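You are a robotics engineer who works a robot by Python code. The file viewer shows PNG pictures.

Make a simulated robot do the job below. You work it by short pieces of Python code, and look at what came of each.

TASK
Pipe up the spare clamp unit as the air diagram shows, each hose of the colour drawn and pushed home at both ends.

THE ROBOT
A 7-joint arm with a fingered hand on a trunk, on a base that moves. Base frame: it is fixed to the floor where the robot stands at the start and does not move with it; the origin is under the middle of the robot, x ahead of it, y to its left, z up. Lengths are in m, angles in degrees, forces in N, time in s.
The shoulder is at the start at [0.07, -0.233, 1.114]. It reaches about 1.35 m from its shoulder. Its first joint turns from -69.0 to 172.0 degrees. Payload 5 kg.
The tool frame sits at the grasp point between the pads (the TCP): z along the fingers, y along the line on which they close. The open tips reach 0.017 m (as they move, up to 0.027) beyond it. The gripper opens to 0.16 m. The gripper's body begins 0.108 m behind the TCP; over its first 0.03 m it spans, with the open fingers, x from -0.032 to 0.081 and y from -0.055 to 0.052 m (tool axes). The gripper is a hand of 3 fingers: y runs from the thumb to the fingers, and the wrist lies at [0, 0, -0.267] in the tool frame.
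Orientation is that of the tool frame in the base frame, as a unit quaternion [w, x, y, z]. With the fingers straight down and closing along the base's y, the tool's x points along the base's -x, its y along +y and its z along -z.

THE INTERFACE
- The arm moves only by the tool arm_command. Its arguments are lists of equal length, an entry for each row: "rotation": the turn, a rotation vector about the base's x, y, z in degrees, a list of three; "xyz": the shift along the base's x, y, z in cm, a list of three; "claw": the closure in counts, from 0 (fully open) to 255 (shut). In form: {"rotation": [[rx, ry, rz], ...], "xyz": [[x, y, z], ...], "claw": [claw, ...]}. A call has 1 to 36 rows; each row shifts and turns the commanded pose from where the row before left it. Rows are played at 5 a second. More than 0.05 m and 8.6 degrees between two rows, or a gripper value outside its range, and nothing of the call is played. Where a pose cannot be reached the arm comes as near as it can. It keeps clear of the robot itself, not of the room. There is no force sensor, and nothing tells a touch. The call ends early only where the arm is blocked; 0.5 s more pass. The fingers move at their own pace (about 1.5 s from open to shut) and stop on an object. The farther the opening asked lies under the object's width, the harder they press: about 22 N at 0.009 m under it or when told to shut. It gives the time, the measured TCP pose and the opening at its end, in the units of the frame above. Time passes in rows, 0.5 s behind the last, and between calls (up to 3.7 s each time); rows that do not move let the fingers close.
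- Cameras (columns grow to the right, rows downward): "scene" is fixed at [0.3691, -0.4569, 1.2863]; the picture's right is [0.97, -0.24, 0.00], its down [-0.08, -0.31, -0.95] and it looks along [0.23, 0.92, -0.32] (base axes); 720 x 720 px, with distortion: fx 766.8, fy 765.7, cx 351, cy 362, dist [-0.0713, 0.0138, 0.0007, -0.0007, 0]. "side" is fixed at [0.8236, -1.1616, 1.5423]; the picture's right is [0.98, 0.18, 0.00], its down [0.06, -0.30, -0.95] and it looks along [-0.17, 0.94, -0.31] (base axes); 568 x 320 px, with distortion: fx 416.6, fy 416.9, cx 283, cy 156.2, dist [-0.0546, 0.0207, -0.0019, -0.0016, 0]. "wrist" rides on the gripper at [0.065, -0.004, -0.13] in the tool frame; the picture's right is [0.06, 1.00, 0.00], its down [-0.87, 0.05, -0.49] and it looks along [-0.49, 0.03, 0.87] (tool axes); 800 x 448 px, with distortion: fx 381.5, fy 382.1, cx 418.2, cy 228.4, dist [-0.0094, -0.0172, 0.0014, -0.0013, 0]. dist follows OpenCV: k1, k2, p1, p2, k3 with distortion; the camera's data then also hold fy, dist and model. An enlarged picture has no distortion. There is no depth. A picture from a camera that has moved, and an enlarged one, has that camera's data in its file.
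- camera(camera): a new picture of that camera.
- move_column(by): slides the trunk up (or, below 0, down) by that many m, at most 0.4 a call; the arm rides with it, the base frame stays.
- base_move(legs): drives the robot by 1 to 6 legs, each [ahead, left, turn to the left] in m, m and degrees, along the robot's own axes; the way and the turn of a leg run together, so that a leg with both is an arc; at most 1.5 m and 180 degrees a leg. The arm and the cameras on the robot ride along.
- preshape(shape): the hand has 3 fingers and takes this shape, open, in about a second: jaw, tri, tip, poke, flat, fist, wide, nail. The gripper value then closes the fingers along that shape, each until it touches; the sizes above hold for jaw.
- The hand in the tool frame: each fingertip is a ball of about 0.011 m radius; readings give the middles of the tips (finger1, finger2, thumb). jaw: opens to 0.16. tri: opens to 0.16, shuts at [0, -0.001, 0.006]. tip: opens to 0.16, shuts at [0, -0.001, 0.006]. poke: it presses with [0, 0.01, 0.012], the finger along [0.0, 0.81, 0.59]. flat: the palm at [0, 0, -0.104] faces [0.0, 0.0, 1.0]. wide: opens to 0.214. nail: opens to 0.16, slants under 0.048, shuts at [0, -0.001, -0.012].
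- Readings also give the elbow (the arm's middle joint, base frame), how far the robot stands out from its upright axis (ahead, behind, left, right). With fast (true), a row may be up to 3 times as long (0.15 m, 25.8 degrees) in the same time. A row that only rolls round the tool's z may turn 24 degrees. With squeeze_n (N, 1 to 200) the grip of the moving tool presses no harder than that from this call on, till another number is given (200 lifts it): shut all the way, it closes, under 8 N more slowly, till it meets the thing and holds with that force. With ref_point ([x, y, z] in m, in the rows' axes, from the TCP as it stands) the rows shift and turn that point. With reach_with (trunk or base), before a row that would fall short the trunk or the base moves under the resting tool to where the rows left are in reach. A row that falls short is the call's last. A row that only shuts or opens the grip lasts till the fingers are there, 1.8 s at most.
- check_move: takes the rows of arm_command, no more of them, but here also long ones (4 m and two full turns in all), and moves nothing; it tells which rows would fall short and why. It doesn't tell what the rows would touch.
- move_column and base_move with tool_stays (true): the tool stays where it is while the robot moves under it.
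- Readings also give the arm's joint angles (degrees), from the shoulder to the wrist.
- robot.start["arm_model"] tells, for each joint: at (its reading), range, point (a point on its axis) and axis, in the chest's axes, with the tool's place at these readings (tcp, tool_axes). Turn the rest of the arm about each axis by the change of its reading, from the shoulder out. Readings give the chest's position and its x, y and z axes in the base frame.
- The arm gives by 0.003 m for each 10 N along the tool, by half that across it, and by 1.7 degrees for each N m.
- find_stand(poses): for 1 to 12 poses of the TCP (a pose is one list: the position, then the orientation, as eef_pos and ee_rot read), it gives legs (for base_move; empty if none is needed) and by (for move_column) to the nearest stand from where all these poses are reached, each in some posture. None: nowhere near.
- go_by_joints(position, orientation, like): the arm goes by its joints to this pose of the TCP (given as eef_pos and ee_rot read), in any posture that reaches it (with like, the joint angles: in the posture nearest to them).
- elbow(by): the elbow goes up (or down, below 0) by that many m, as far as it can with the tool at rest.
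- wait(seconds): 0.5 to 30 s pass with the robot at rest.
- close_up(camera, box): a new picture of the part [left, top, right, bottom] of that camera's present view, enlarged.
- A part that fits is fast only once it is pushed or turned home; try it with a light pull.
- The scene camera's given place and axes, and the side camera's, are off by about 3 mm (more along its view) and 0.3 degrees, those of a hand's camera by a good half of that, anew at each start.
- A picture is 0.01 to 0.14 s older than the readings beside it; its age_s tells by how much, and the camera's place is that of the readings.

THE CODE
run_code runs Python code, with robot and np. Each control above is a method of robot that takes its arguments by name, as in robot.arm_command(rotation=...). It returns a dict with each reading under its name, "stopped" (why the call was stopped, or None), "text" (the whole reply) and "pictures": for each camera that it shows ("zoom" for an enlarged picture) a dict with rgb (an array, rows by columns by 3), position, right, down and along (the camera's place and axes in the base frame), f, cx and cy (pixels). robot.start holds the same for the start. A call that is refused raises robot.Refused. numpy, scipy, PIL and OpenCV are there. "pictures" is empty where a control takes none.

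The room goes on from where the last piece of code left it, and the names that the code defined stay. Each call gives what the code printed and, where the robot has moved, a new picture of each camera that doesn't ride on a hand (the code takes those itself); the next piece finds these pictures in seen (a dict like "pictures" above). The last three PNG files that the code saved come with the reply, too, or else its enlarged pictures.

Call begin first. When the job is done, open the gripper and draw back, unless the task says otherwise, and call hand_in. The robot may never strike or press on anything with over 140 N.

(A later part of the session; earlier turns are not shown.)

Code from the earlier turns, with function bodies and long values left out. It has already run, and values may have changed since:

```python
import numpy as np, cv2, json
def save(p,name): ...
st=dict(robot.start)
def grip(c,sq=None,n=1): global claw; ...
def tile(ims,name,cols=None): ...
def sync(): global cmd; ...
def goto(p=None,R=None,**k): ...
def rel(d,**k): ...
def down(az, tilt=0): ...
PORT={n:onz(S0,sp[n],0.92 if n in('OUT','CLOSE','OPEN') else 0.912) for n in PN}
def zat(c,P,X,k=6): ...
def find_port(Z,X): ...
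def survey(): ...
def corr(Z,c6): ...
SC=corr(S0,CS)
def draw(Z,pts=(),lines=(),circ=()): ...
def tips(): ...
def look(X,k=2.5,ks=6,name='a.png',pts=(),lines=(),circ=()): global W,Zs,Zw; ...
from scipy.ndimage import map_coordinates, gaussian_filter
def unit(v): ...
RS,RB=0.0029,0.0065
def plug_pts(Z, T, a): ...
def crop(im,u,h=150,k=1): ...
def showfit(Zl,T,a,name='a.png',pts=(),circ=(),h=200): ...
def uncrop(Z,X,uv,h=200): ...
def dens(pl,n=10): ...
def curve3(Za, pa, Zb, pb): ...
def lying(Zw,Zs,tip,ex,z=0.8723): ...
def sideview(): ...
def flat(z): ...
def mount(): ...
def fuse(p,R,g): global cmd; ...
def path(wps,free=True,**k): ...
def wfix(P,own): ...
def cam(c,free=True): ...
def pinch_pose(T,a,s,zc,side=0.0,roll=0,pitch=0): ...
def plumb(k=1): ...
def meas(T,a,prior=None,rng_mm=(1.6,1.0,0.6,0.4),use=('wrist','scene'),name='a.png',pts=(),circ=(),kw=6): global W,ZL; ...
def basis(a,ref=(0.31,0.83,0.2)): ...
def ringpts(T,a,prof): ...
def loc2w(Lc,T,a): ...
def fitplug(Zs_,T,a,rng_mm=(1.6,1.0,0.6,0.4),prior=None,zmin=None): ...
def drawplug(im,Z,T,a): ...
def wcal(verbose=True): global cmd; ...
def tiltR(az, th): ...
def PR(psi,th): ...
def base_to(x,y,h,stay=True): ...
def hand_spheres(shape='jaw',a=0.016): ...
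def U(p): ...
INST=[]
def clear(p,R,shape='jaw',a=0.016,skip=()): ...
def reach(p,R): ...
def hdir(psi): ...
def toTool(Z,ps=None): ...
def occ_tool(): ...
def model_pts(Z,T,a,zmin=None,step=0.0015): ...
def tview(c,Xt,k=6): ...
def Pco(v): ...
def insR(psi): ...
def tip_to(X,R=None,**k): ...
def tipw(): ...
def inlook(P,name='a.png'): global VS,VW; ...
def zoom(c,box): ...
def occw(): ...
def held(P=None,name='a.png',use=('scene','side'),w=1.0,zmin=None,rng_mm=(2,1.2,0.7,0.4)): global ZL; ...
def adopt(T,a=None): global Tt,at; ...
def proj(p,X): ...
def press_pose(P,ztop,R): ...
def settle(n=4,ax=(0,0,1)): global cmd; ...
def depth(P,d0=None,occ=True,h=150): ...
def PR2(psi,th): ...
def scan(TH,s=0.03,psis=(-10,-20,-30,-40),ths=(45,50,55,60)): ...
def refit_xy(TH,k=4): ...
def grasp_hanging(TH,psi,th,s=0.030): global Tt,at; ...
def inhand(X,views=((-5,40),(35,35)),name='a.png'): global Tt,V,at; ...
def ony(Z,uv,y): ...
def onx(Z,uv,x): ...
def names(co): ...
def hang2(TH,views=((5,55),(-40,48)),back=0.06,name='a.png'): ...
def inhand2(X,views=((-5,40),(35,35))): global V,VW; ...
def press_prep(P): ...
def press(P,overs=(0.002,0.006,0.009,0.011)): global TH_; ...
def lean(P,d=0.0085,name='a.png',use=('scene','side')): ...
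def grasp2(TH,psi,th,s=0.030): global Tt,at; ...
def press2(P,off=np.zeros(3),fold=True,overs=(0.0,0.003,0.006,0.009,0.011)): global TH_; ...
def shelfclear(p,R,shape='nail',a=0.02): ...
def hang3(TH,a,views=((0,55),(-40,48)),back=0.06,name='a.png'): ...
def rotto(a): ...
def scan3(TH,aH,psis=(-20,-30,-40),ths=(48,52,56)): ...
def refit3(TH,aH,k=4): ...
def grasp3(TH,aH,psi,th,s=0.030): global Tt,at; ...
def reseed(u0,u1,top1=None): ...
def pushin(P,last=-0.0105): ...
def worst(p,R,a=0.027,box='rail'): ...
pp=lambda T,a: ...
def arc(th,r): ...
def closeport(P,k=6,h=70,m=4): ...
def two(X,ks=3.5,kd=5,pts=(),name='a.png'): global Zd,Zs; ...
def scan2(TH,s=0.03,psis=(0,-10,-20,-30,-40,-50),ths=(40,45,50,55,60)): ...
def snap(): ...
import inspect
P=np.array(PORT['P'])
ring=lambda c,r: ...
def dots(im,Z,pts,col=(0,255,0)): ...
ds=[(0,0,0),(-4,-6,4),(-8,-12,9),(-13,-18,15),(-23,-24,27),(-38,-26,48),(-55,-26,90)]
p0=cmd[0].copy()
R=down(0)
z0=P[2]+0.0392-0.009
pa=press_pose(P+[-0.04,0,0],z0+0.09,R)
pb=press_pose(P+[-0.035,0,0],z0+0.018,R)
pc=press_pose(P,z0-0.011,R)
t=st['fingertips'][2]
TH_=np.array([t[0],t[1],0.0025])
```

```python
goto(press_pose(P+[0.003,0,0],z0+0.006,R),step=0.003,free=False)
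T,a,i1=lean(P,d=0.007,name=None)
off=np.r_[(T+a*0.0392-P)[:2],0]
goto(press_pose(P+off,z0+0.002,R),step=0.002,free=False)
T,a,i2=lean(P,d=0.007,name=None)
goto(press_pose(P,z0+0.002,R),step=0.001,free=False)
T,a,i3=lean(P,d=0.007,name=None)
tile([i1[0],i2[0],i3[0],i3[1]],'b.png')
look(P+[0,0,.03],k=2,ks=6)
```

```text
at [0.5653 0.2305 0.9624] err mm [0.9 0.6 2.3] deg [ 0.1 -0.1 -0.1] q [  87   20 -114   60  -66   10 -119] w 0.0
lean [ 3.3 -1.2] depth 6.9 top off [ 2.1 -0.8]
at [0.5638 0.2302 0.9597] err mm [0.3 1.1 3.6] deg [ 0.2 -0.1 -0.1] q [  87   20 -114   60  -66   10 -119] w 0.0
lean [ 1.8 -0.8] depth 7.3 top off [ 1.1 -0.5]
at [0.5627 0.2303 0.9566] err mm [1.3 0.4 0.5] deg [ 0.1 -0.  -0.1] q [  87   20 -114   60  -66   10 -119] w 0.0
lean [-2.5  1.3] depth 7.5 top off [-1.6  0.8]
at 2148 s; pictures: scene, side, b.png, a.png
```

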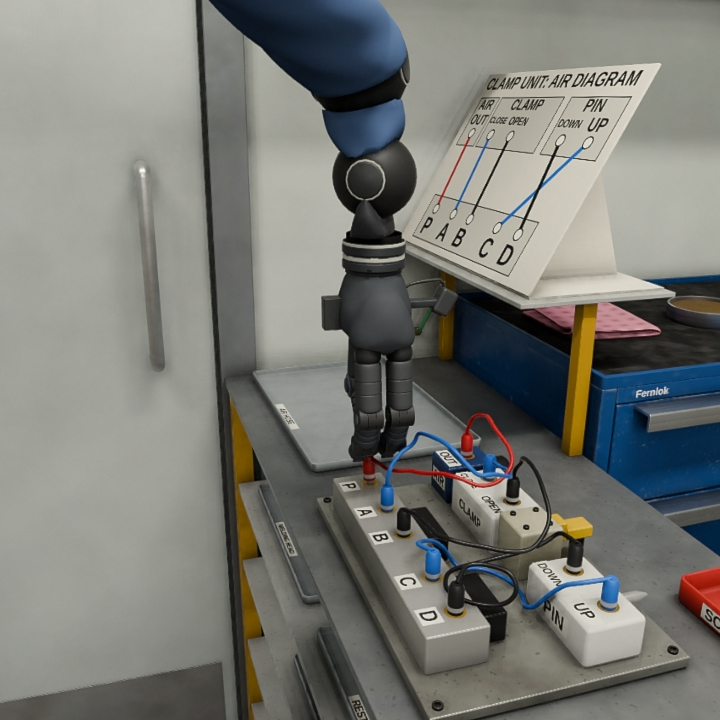

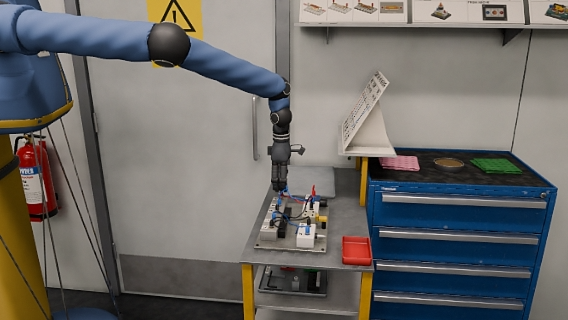

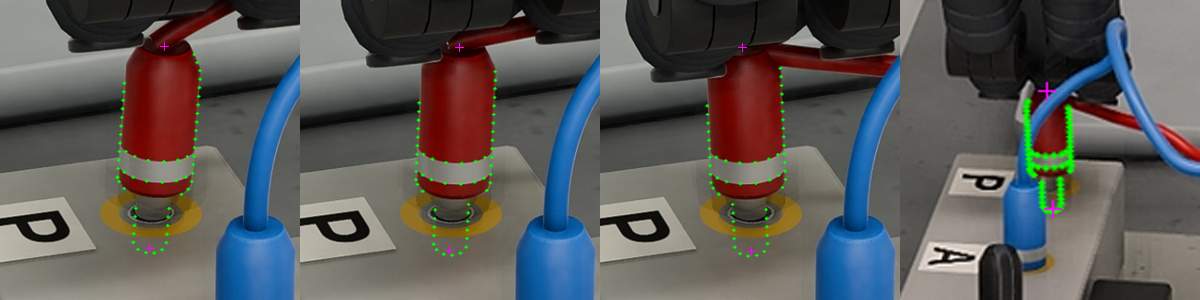

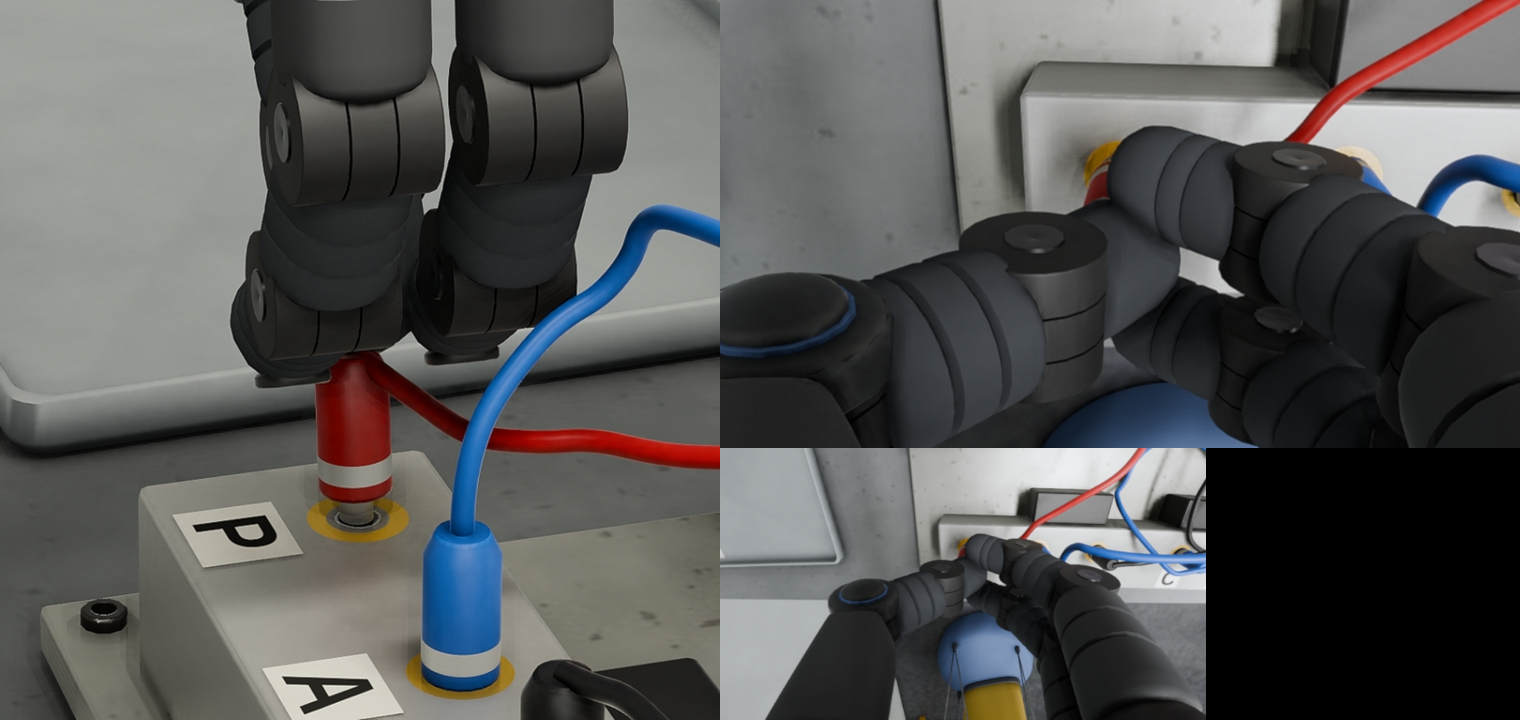

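```python
off=np.array([0.0012,-0.0005,0]); ims=[]
for over in (0.0,0.003,0.006,0.009,0.011):
    goto(press_pose(P+off,z0-over,R),step=0.002,free=False)
    d,im=depth(P); ims.append(im)
    if d>0.0128:
        goto(press_pose(P+off,z0-over-0.0015,R),step=0.002,free=False); d,im=depth(P); ims.append(im); break
    T,a,i_=lean(P,d=d,name=None)
    if np.hypot(*a[:2])>0.075: print('LEANS'); break
    off=off-0.5*np.r_[(T+a*0.0392-P)[:2],0]
print(over,off,st['fingertips']); tile(ims[-6:],'b.png')
```

```text
at [0.5636 0.2309 0.956 ] err mm [1.  1.5 1.9] deg [0.2 0.1 0.1] q [  87   20 -114   60  -66   10 -119] w 0.0
depth 7.5 (score 13.7)
lean [-0.4  1.7] depth 7.8 top off [-0.2  1.1]
at [0.5628 0.2294 0.9557] err mm [0.1 0.6 4.6] deg [0.2 0.1 0.1] q [  87   20 -114   59  -66   10 -119] w 0.0
depth 8.5 (score 13.2)
lean [ 0.2 -0.7] depth 8.4 top off [ 0.2 -0.5]
at [0.5634 0.2298 0.9515] err mm [0.8 0.7 3.4] deg [0.2 0.2 0.1] q [  86   20 -114   59  -66   10 -119] w 0.0
depth 11.9 (score 13.0)
lean [0.5 1.1] depth 12.3 top off [0.3 0.7]
at [0.5641 0.2282 0.9499] err mm [ 1.6 -0.5  4.8] deg [0.2 0.1 0.1] q [  86   20 -114   59  -66   10 -119] w 0.0
depth 13.7 (score 13.1)
at [0.5642 0.2284 0.9496] err mm [ 1.7 -0.3  6. ] deg [0.2 0.1 0.1] q [  86   20 -114   59  -65   10 -119] w 0.0
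depth 13.7 (score 12.9)
0.009 [ 0.0011 -0.0011  0.    ] [[0.0145, 0.004, 0.0052], [-0.0152, 0.0052, 0.0053], [0.0001, -0.0028, 0.0014]]
at 2151 s; pictures: scene, side, b.png
```

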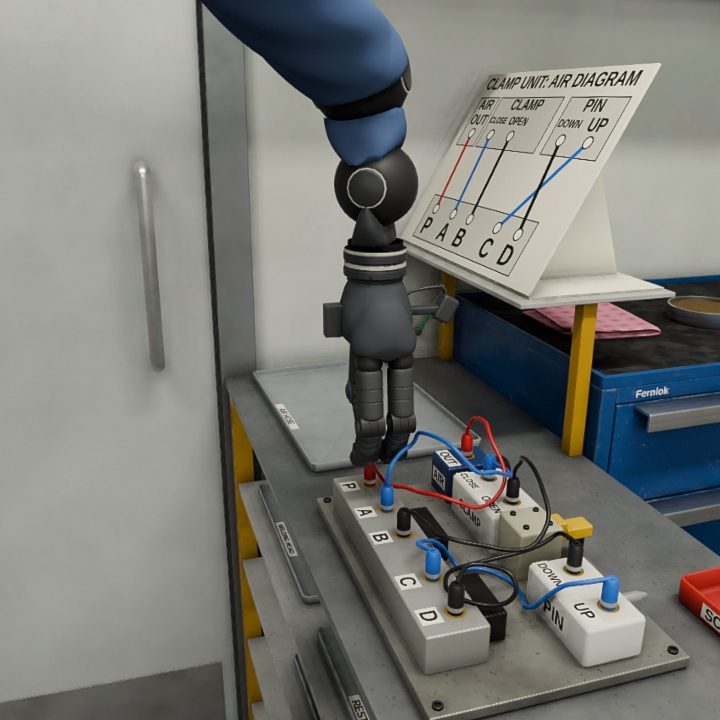

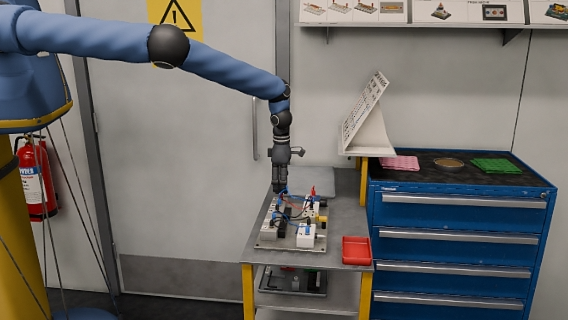

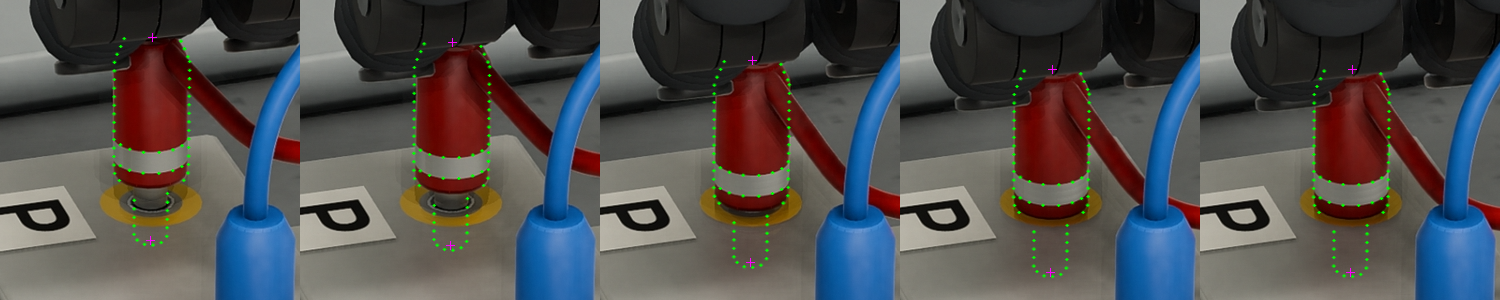

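```python
goto(press_pose(P+off,z0+0.04,R),step=0.005,free=False)
goto(press_pose(P+[-0.06,0,0],z0+0.13,R),step=0.012)
INST.append('P')
ims=[]
for n in ['P','OUT','A','CLOSE','B','OPEN','C','UP','D','DOWN']:
    print(n,end=' '); d,im=depth(np.array(PORT[n])); im=im.copy(); cv2.putText(im,n,(5,22),cv2.FONT_HERSHEY_SIMPLEX,0.7,(255,255,0),2); ims.append(im)
save(np.vstack([np.hstack(ims[:5]),np.hstack(ims[5:])]),'b.png')
two([0.62,0.13,0.94],ks=2.2,kd=5)
```

```text
at [0.5628 0.229  0.994 ] err mm [ 0.3  0.3 -0.1] deg [0.1 0.1 0.1] q [  89   22 -113   62  -68   10 -118] w 0.0
at [0.5033 0.2294 1.0833] err mm [ 1.9 -0.5 -0.8] deg [0.1 0.1 0.1] q [  97   26 -113   78  -71   10 -108] w 0.0
P depth 13.7 (score 14.1)
OUT depth 13.2 (score 13.0)
A depth 13.7 (score 13.9)
CLOSE depth 13.6 (score 11.9)
B depth 13.6 (score 13.5)
OPEN depth 13.4 (score 14.2)
C depth 13.5 (score 13.9)
UP depth 13.6 (score 12.1)
D depth 13.5 (score 14.0)
DOWN depth 13.5 (score 13.3)
at 2156 s; pictures: scene, side, b.png, a.png
```

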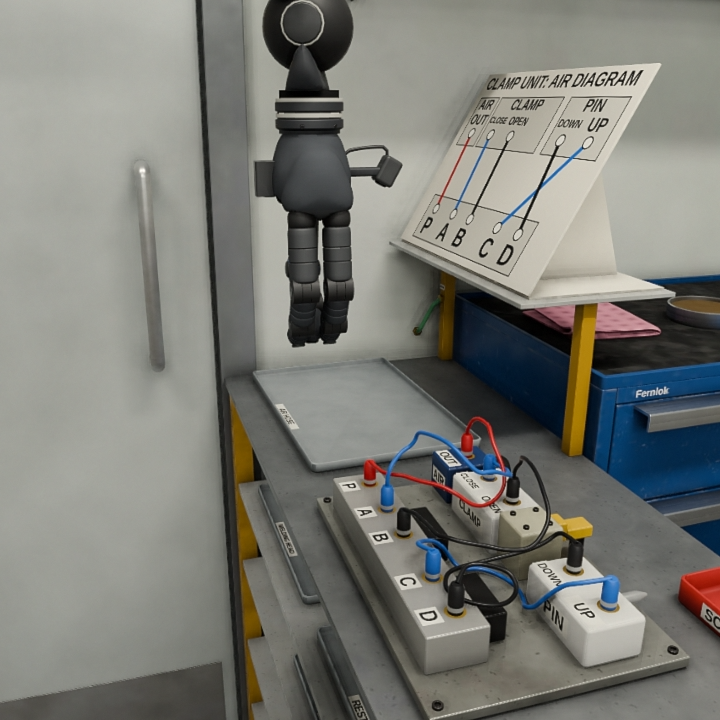

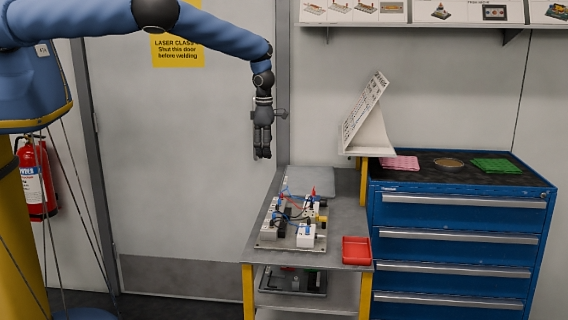

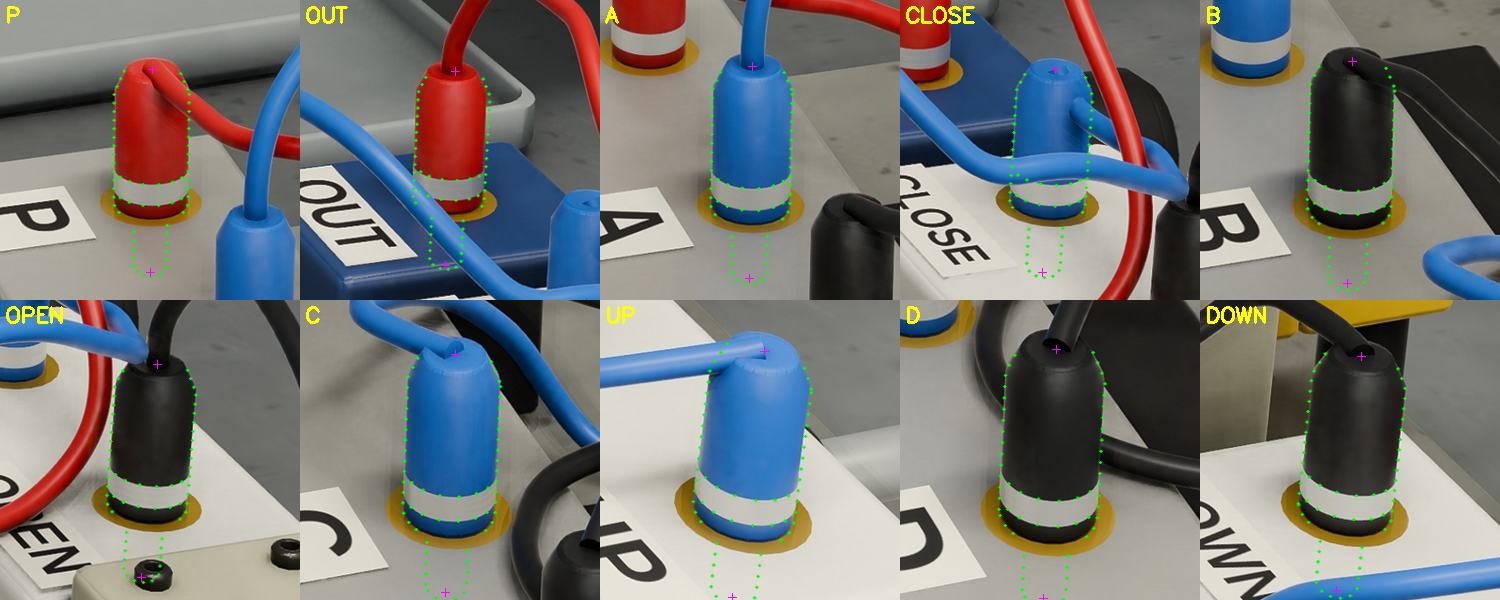

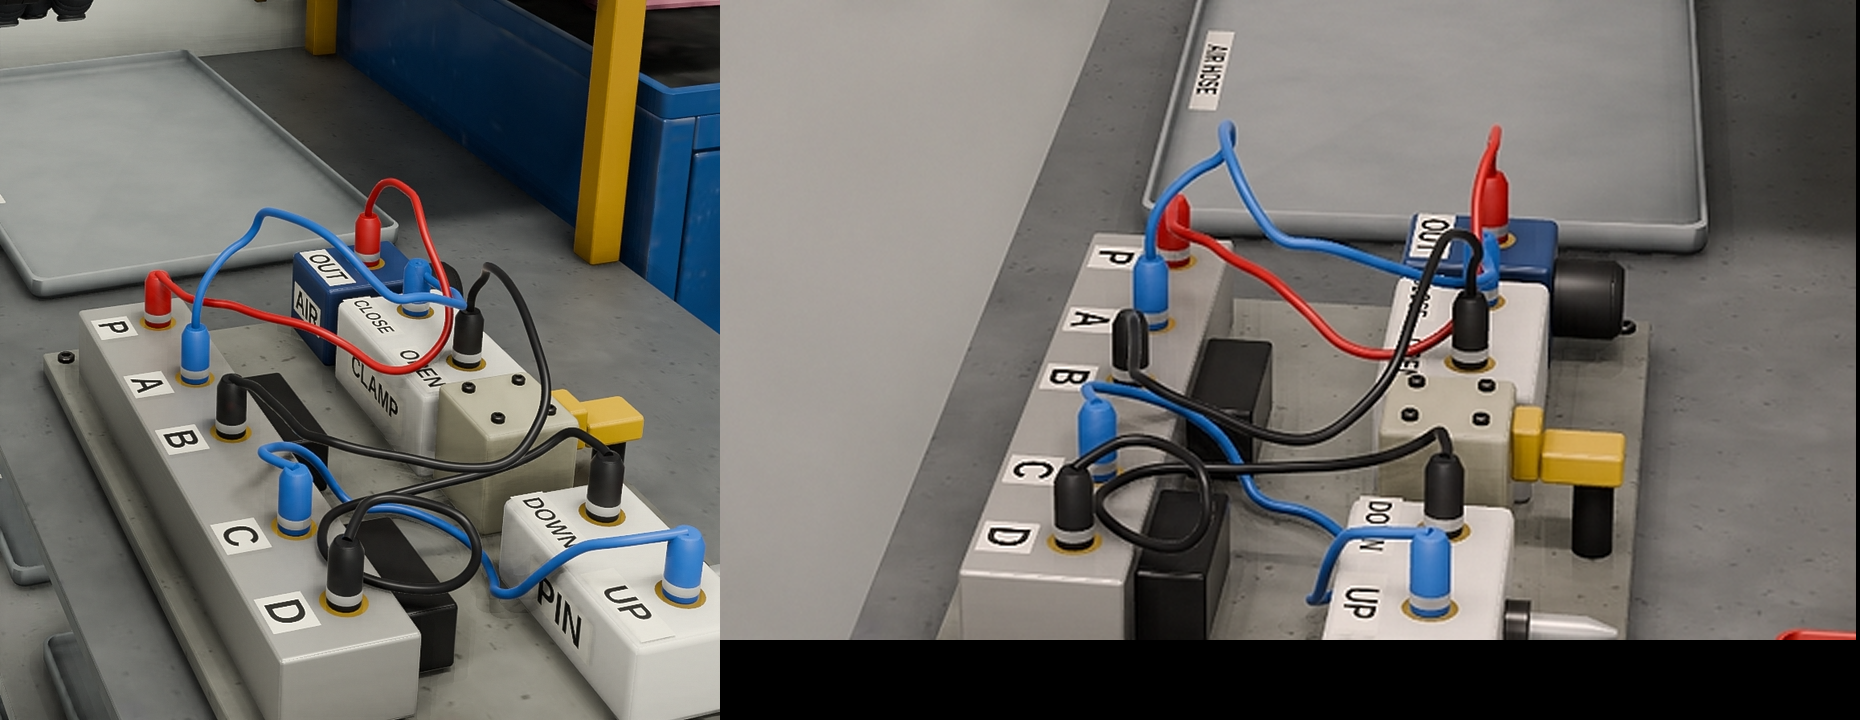

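```python
ims=[closeport(np.array(PORT[n]),h=75,m=3) for n in ['OUT','P','CLOSE','OPEN']]
save(np.hstack(ims),'a.png')
Pq=np.array(PORT['OUT'])
Z=zat('scene',SC,Pq+[0,0,0.012],6); im=gaussian_filter(Z['rgb'].astype(float),(0.7,0.7,0))
v=Z['position']-Pq; v[2]=0; v=unit(v); n=np.cross([0,0,1.],v)
def prof_depth(Pq):
    Z=zat('scene',SC,Pq+[0,0,0.012],6); im=gaussian_filter(Z['rgb'].astype(float),(0.7,0.7,0))
    v=Z['position']-Pq; v[2]=0; v=unit(v); n=np.cross([0,0,1.],v); zs=np.arange(-0.001,0.022,0.0001); out=[]
    for ph in np.radians([-45,-30,-15,0,15,30,45]):
        u=proj(Z,np.array([Pq+RB*(v*np.cos(ph)+n*np.sin(ph))+[0,0,z] for z in zs]))
        c=np.stack([map_coordinates(im[...,k],[u[:,1],u[:,0]],order=1) for k in range(3)],-1); p=np.sqrt(c.min(1))
        best=max((min(p[i+4:i+36].mean()-p[i-14:i-4].mean(),p[i+4:i+36].mean()-p[i+44:i+54].mean())+0.5*((p[i+3]-p[i-3])+(p[i+37]-p[i+43])),zs[i]) for i in range(15,len(zs)-55))
        out.append((round((0.0164-best[1])*1000,1),round(best[0])))
    return out
for n_ in ['OUT','P','CLOSE','OPEN','A']: print(n_,[(float(a_),int(b_)) for a_,b_ in prof_depth(np.array(PORT[n_]))])
```

```text
OUT [(12.2, 3), (13.2, 7), (13.2, 11), (13.2, 14), (13.1, 14), (13.1, 15), (12.9, 15)]
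P [(13.6, 14), (13.6, 15), (13.7, 15), (13.7, 14), (13.7, 14), (13.7, 14), (13.7, 14)]
CLOSE [(14.7, 10), (13.8, 14), (13.6, 12), (13.6, 12), (13.6, 12), (13.6, 12), (13.6, 11)]
OPEN [(13.4, 14), (13.4, 14), (13.4, 14), (13.4, 14), (13.4, 14), (13.4, 14), (13.4, 14)]
A [(13.7, 14), (13.6, 15), (13.7, 15), (13.7, 13), (13.7, 13), (13.7, 14), (13.8, 14)]
at 2156 s; pictures: a.png
```

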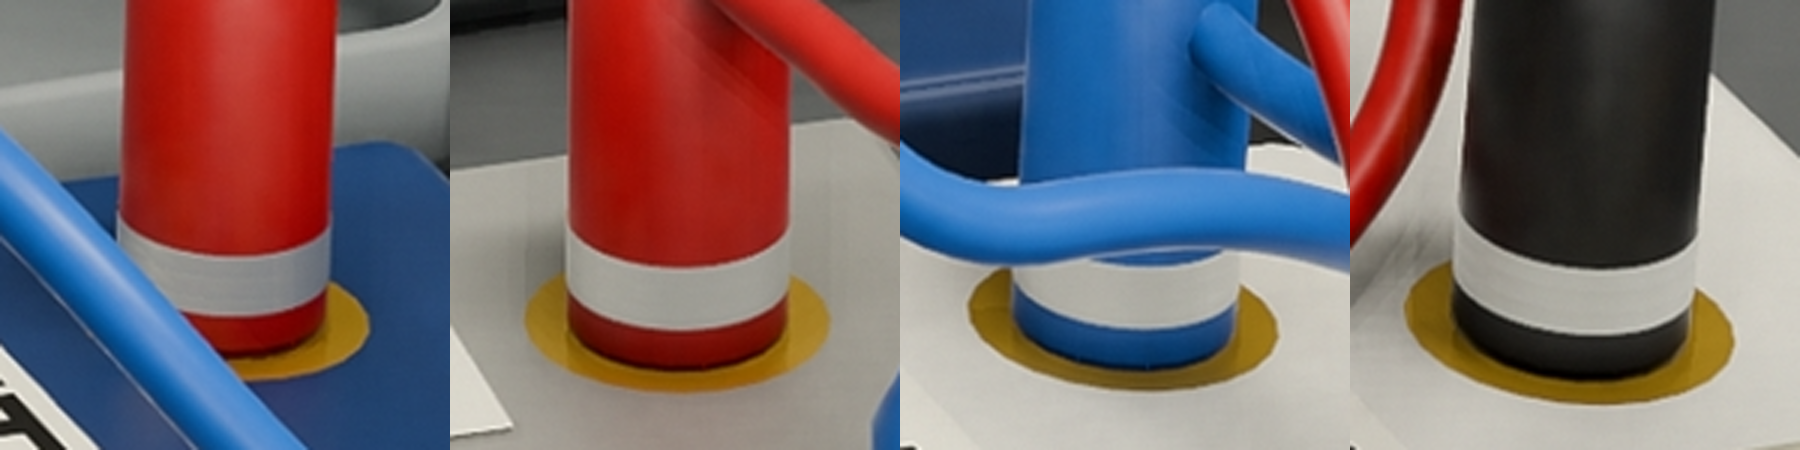

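```python
Pq=np.array(PORT['OUT']); zq=Pq[2]+0.0392-0.009
for az in (-90,-110,-135,-160):
    Rq=down(az); ps=[press_pose(Pq+[0,0.03,0],zq+0.09,Rq),press_pose(Pq+[0,0.03,0],zq+0.013,Rq),press_pose(Pq,zq-0.012,Rq)]
    print(az,[reach(p,Rq) for p in ps],[shelfclear(p,Rq,'jaw',0.005)[0] for p in ps],clear(ps[2],Rq,a=.005,skip=('OUT',)))
print(st['robot x, y, heading'],st['elbow'],st['joint angles'])
```

```text
-90 [True, False, False] [22.0, 27.9, 32.6] {'air': np.float64(14.5), 'clamp': np.float64(20.9), 'CLOSE': np.float64(24.1)}
-110 [True, False, True] [25.7, 31.2, 34.1] {'air': np.float64(14.5), 'clamp': np.float64(23.6), 'CLOSE': np.float64(29.4)}
-135 [True, False, False] [37.1, 36.9, 38.3] {'air': np.float64(14.5), 'CLOSE': np.float64(27.1), 'clamp': np.float64(28.7)}
-160 [True, False, False] [43.1, 32.3, 33.9] {'air': np.float64(14.5), 'CLOSE': np.float64(22.6), 'clamp': np.float64(31.2)}
[-0.407, 0.1006, 19.5] [0.2976, -0.1266, 1.5719] [96.6, 26.3, -113.0, 78.2, -71.2, 9.5, -108.3]
at 2156 s; pictures: scene, side
```

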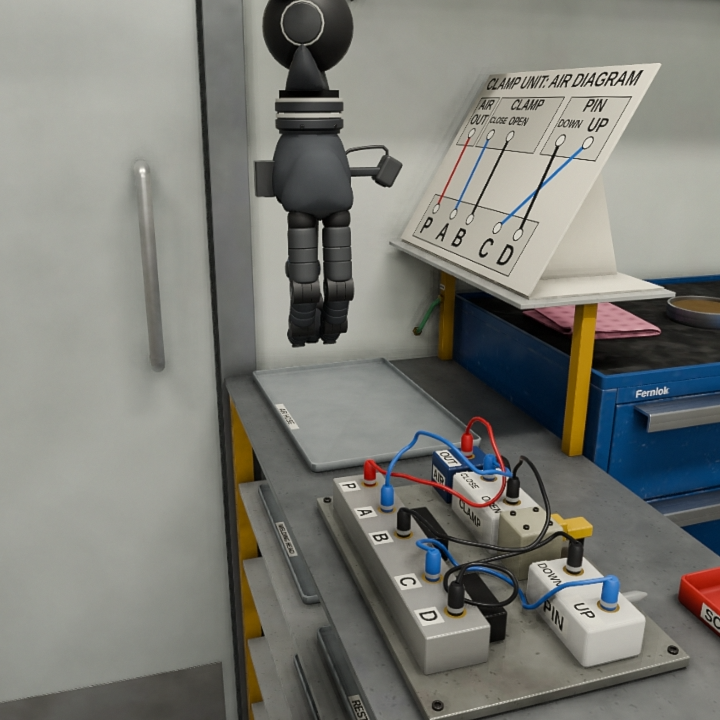

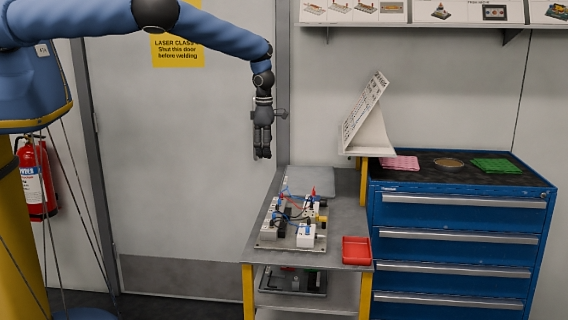

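```python
base_to(-0.335,0.08,20)
for az in (-110,-135):
    Rq=down(az); ps=[press_pose(Pq+[0,0.03,0],zq+0.09,Rq),press_pose(Pq+[0,0.03,0],zq+0.013,Rq),press_pose(Pq,zq-0.012,Rq)]
    print(az,[reach(p,Rq) for p in ps])
```

```text
base [-0.3365, 0.0772, 19.7] tool err [-0.9 -0.1  0.5] q [  96.   27. -111.   88.  -72.    6. -100.] elbow [0.3661, -0.158, 1.5767]
-110 [True, True, True]
-135 [True, True, True]
at 2158 s; pictures: scene, side
```

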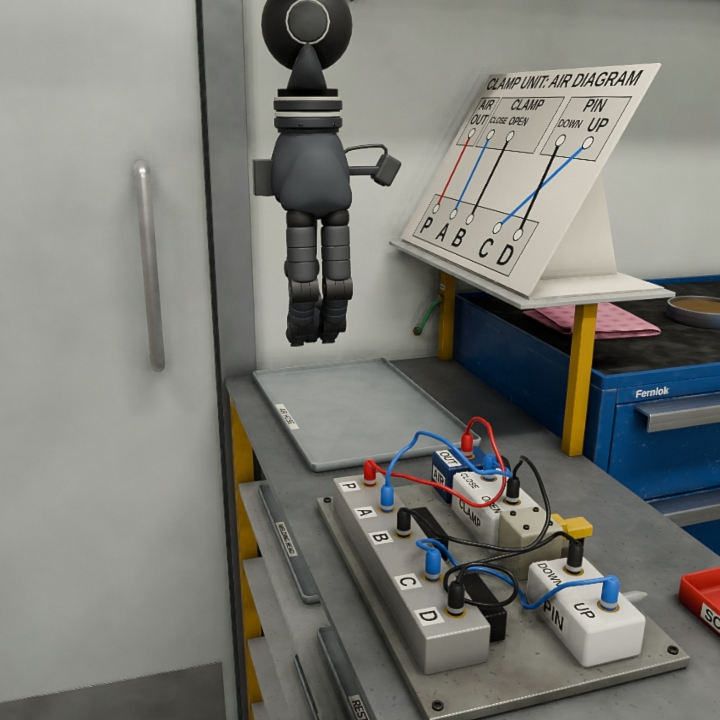

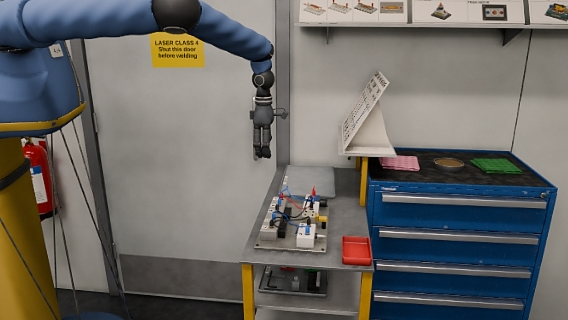

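```python
Rq=down(-135)
goto(np.array([0.56,0.25,1.08]),down(-70),step=0.015,astep=6)
goto(np.array([0.62,0.27,1.07]),Rq,step=0.015,astep=6)
goto(press_pose(Pq+[0,0.025,0],zq+0.09,Rq),Rq,step=0.012)
goto(press_pose(Pq+[0,0.025,0],zq+0.014,Rq),Rq,step=0.008); settle(2); print(st['fingertips'])
look(Pq+[0,0,.035],k=2,ks=4)
```

```text
at [0.5618 0.2492 1.0801] err mm [ 1.8 -0.8  0.1] deg [-0.1  0.1 -0. ] q [  96   23 -112   77  -72   10  -36] w 0.0
at [0.6195 0.27   1.0702] err mm [-0.5  0.   0.2] deg [ 0.2  0.4 -0.1] q [  93   18 -111   62  -74   12   20] w 0.0
at [0.6745 0.2834 1.0524] err mm [ 0.3 -0.6  0.4] deg [-0.1  0.2  0.2] q [  91   11 -114   45  -74   17   11] w 0.0
at [0.6756 0.2833 0.9766] err mm [ 1.4 -0.7  0.6] deg [-0.   0.1  0.2] q [  86    9 -115   40  -70   16    9] w 0.0
settle [ 0.2 -0.8  0.7] sd [0.4 0.6 0.4]
[[0.0145, 0.0024, 0.0044], [-0.0152, 0.0052, 0.0053], [0.0004, -0.0035, 0.0022]]
at 2169 s; pictures: scene, side, a.png
```

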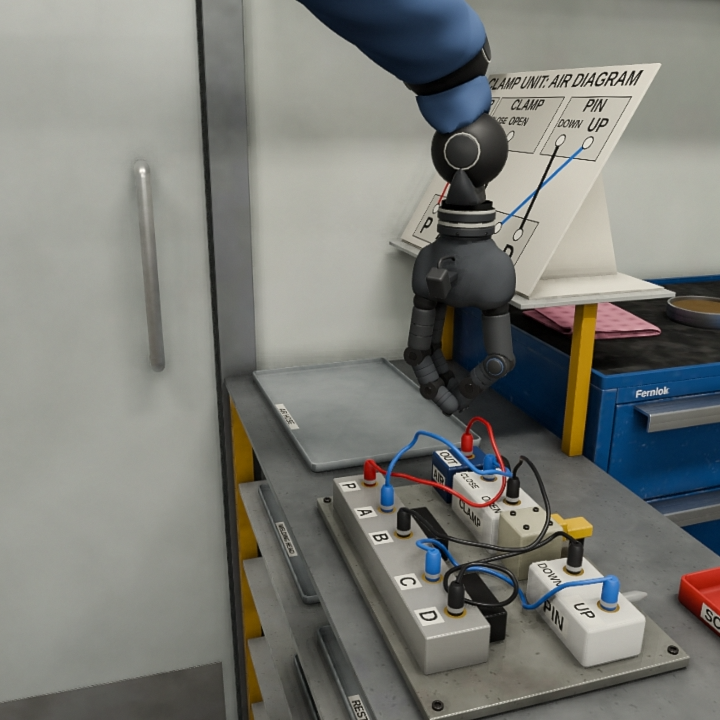

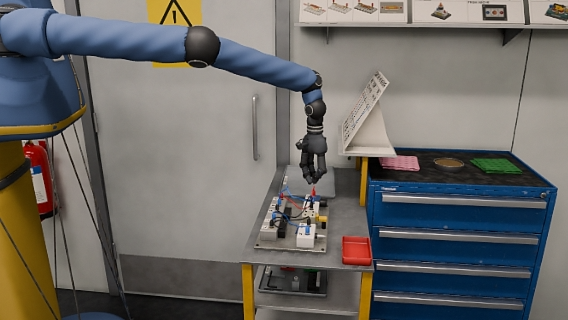

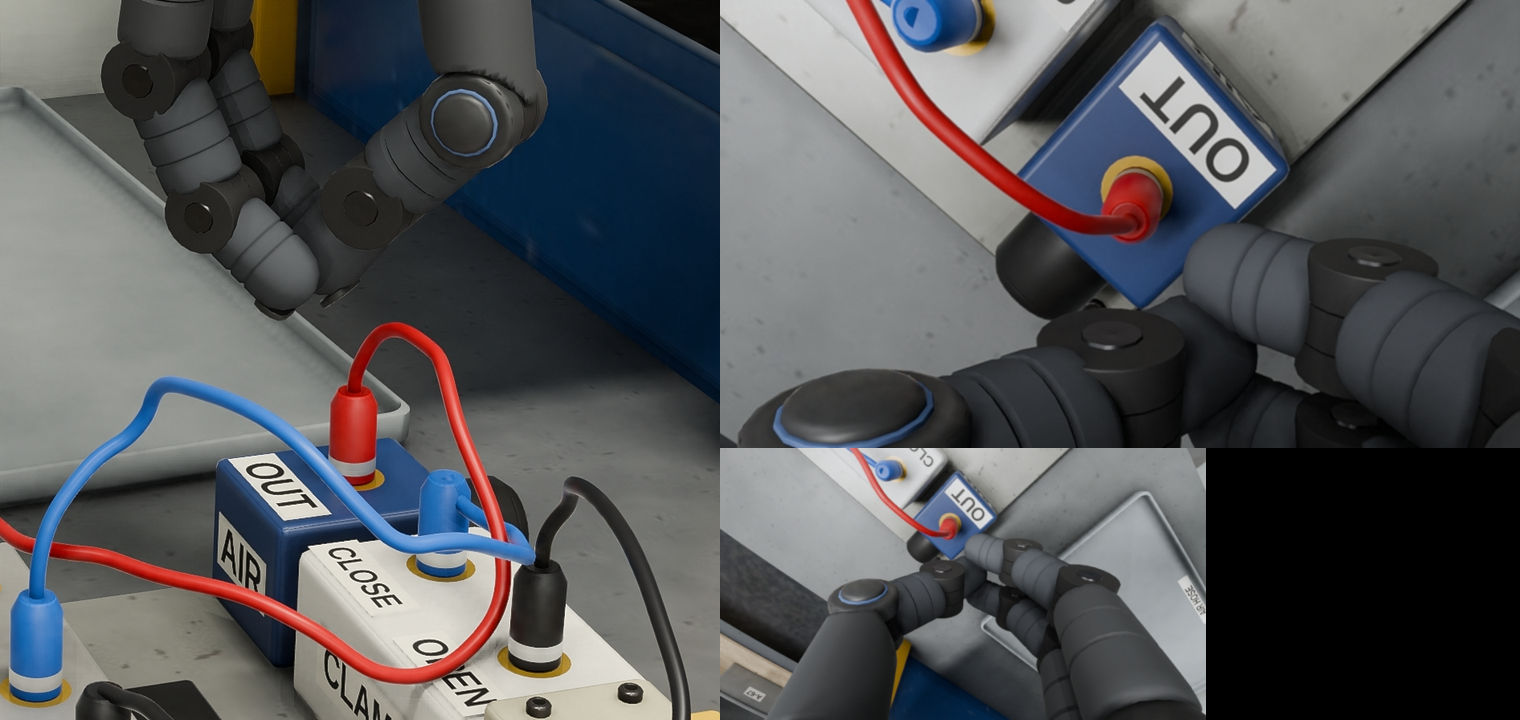

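```python
t=st['fingertips'][2]; TH_=np.array([t[0],t[1],0.0025]); ims=[]
goto(press_pose(Pq,zq+0.012,Rq),step=0.004); settle(2)
for over in (0.0,0.004,0.007,0.009,0.0105):
    goto(press_pose(Pq,zq-over,Rq),step=0.002,free=False)
    d,im=depth(Pq); ims.append(im); print([(float(a_),int(b_)) for a_,b_ in prof_depth(Pq)][2:6])
goto(press_pose(Pq,zq+0.04,Rq),step=0.005,free=False)
d,im=depth(Pq); ims.append(im); print([(float(a_),int(b_)) for a_,b_ in prof_depth(Pq)][2:6]); tile(ims,'b.png')
look(Pq+[0,0,.035],k=2,ks=4)
```

```text
at [0.6755 0.2605 0.9742] err mm [0.3 1.1 0.2] deg [-0.   0.   0.1] q [  87   12 -117   44  -68   17   11] w 0.0
settle [-0.3 -0.5 -0.4] sd [0.9 0.3 0.7]
at [0.676  0.2584 0.9644] err mm [ 0.8 -1.   2.4] deg [-0.2 -0.1 -0.1] q [  87   11 -117   43  -68   17   11] w 0.0
depth 13.0 (score 10.7)
[(13.0, 9), (13.0, 13), (12.9, 14), (12.9, 15)]
at [0.6749 0.2604 0.961 ] err mm [-0.3  1.   3. ] deg [-0.1 -0.2 -0.1] q [  86   11 -117   43  -68   17   11] w 0.0
depth 12.9 (score 9.2)
[(13.0, 7), (12.9, 12), (12.7, 14), (12.7, 15)]
at [0.6762 0.2603 0.9606] err mm [1.  0.9 5.6] deg [-0.1 -0.2 -0.1] q [  86   11 -117   43  -68   17   11] w 0.0
depth 12.9 (score 9.4)
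[(13.0, 8), (12.9, 12), (12.7, 14), (12.5, 14)]
at [0.6754 0.2599 0.9589] err mm [0.2 0.5 5.9] deg [-0.1 -0.3 -0.2] q [  86   11 -117   43  -67   17   11] w 0.0
depth 12.8 (score 7.0)
[(12.8, 5), (12.8, 10), (12.7, 14), (12.7, 14)]
at [0.6758 0.2597 0.9586] err mm [0.6 0.3 7.1] deg [ 0.1 -0.4 -0.1] q [  86   11 -117   43  -67   17   11] w 0.0
depth 12.8 (score 7.0)
[(12.8, 5), (12.8, 10), (12.7, 14), (12.7, 15)]
at [0.6743 0.2593 1.0031] err mm [-0.9 -0.1  1.1] deg [-0.  -0.1 -0.1] q [  89   13 -115   47  -70   16   12] w 0.0
depth 13.5 (score 12.5)
[(13.4, 11), (13.6, 13), (13.5, 13), (13.5, 15)]
at 2178 s; pictures: scene, side, b.png, a.png
```

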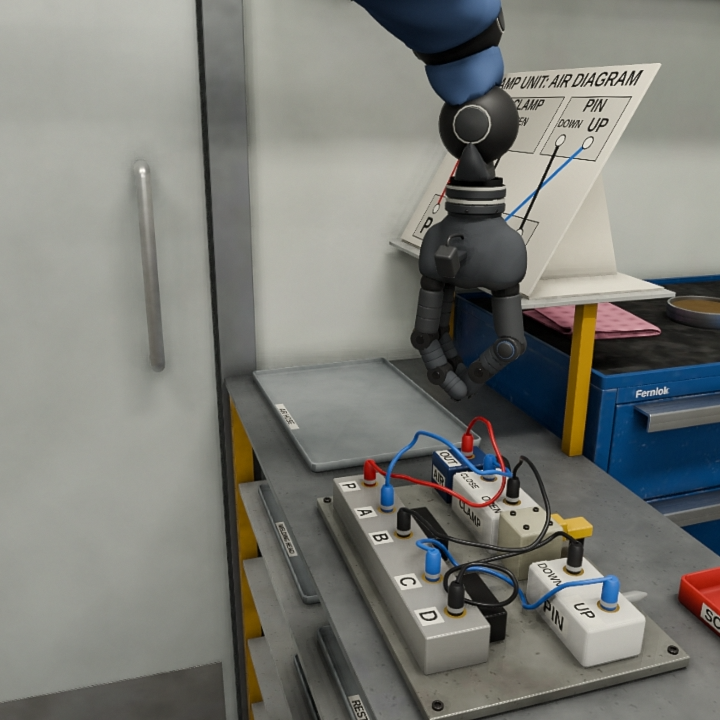

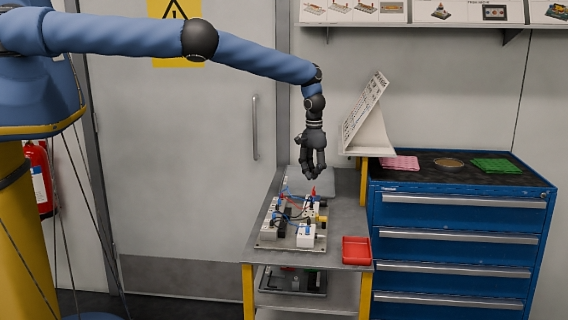

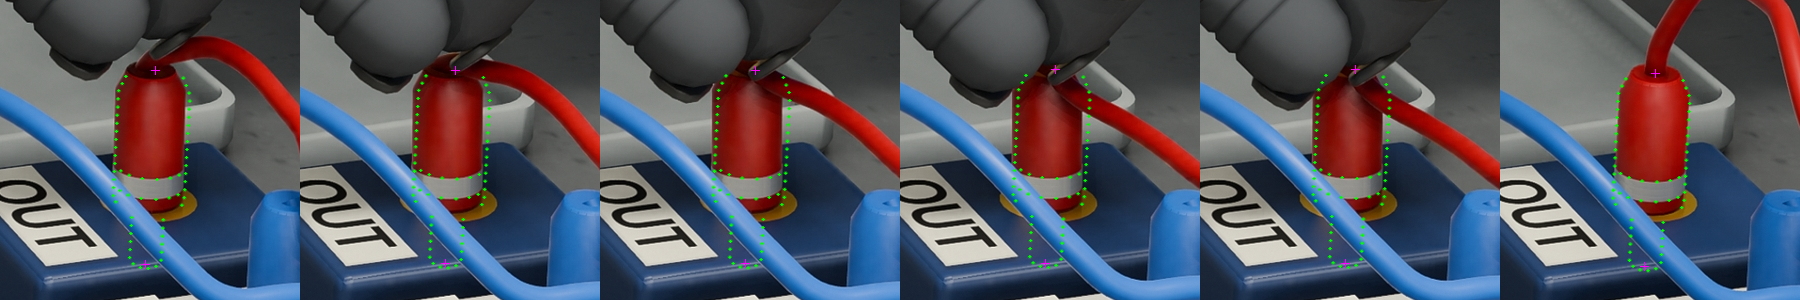

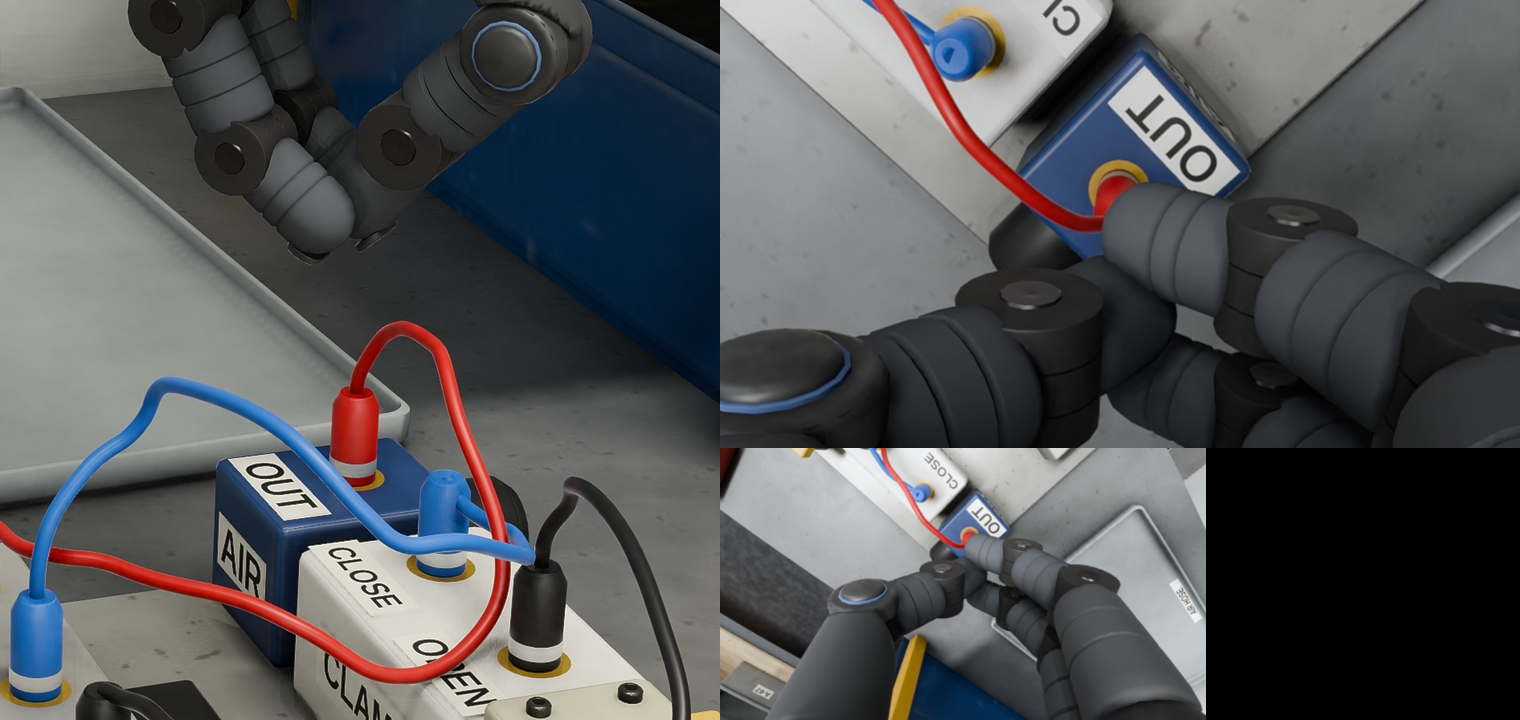

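```python
goto(np.array([0.64,0.25,1.09]),Rq,step=0.012)
grip(120)
goto(np.array([0.63,0.27,1.08]),down(-90),step=0.012,astep=5); settle(2)
W1=cam('wrist'); Z1=zat('wrist',W1,np.array([0.625,0.195,0.94]),1.8); S1=zat('scene',SC,np.array([0.625,0.195,0.945]),4)
out=np.zeros((896,1520,3),np.uint8); out[:720,:720]=S1['rgb']; out[:448,720:]=Z1['rgb'][:448,:800]; out[448:,720:]=W1['rgb']; save(out,'a.png')
```

```text
at [0.6391 0.2506 1.0906] err mm [-0.9  0.6  0.6] deg [-0.  0.  0.] q [  97   18 -114   62  -73   16   19] w 0.0
at [0.6305 0.2706 1.0823] err mm [0.5 0.6 2.3] deg [ 0.  -0.  -0.2] q [ 100   16 -123   64  -66   21  -20] w 0.0839
settle [-0.5 -0.2 -0.3] sd [1.4 0.5 0.7]
at 2185 s; pictures: scene, side, a.png
```

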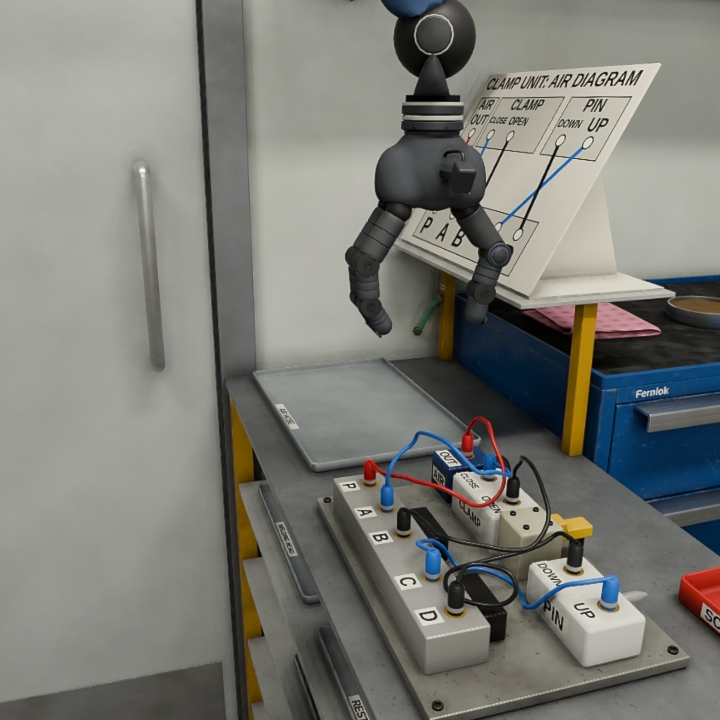

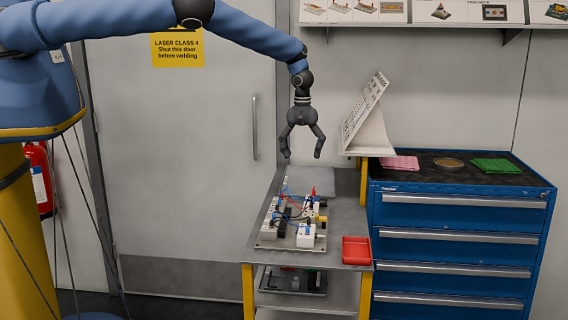

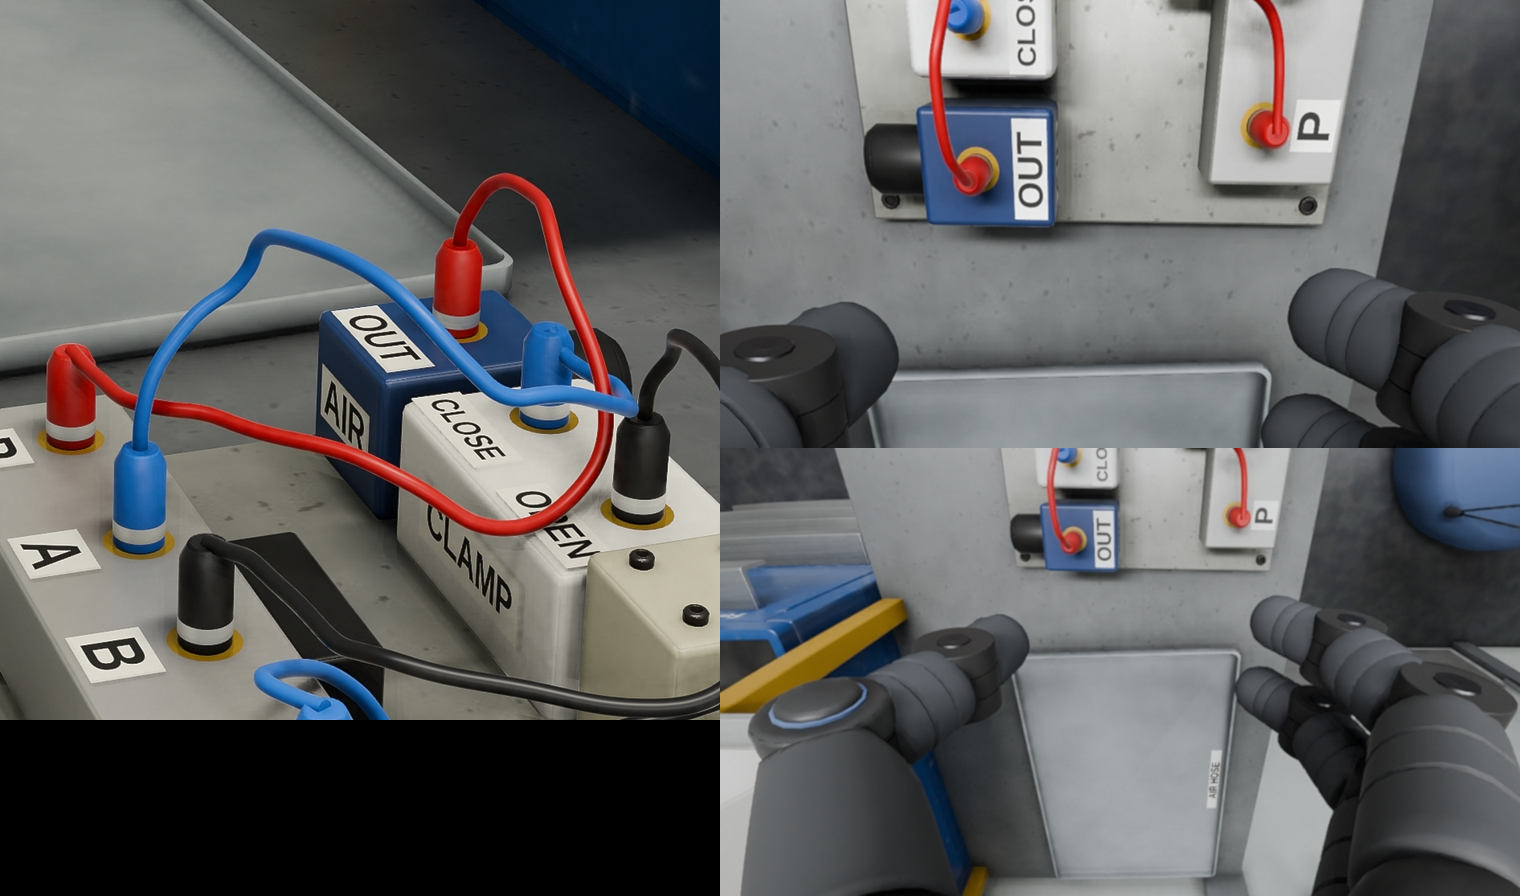

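```python
goto(np.array([0.62,0.15,1.09]),down(-90),step=0.015,astep=5); settle(2)
W1=cam('wrist'); Z1=zat('wrist',W1,np.array([0.625,0.185,0.94]),1.8)
out=np.zeros((896,1520,3),np.uint8); out[:720,:720]=S1['rgb']; out[:448,720:]=Z1['rgb'][:448,:800]; out[448:,720:]=W1['rgb']; save(out,'a.png')
```

```text
at [0.6206 0.1508 1.0892] err mm [ 0.6  0.8 -0.8] deg [ 0.2 -0.1  0.2] q [ 102   28 -123   76  -66   16  -22] w 0.0839
settle [-0.5 -0.1 -0.4] sd [0.6 0.7 0.4]
at 2188 s; pictures: scene, side, a.png
```

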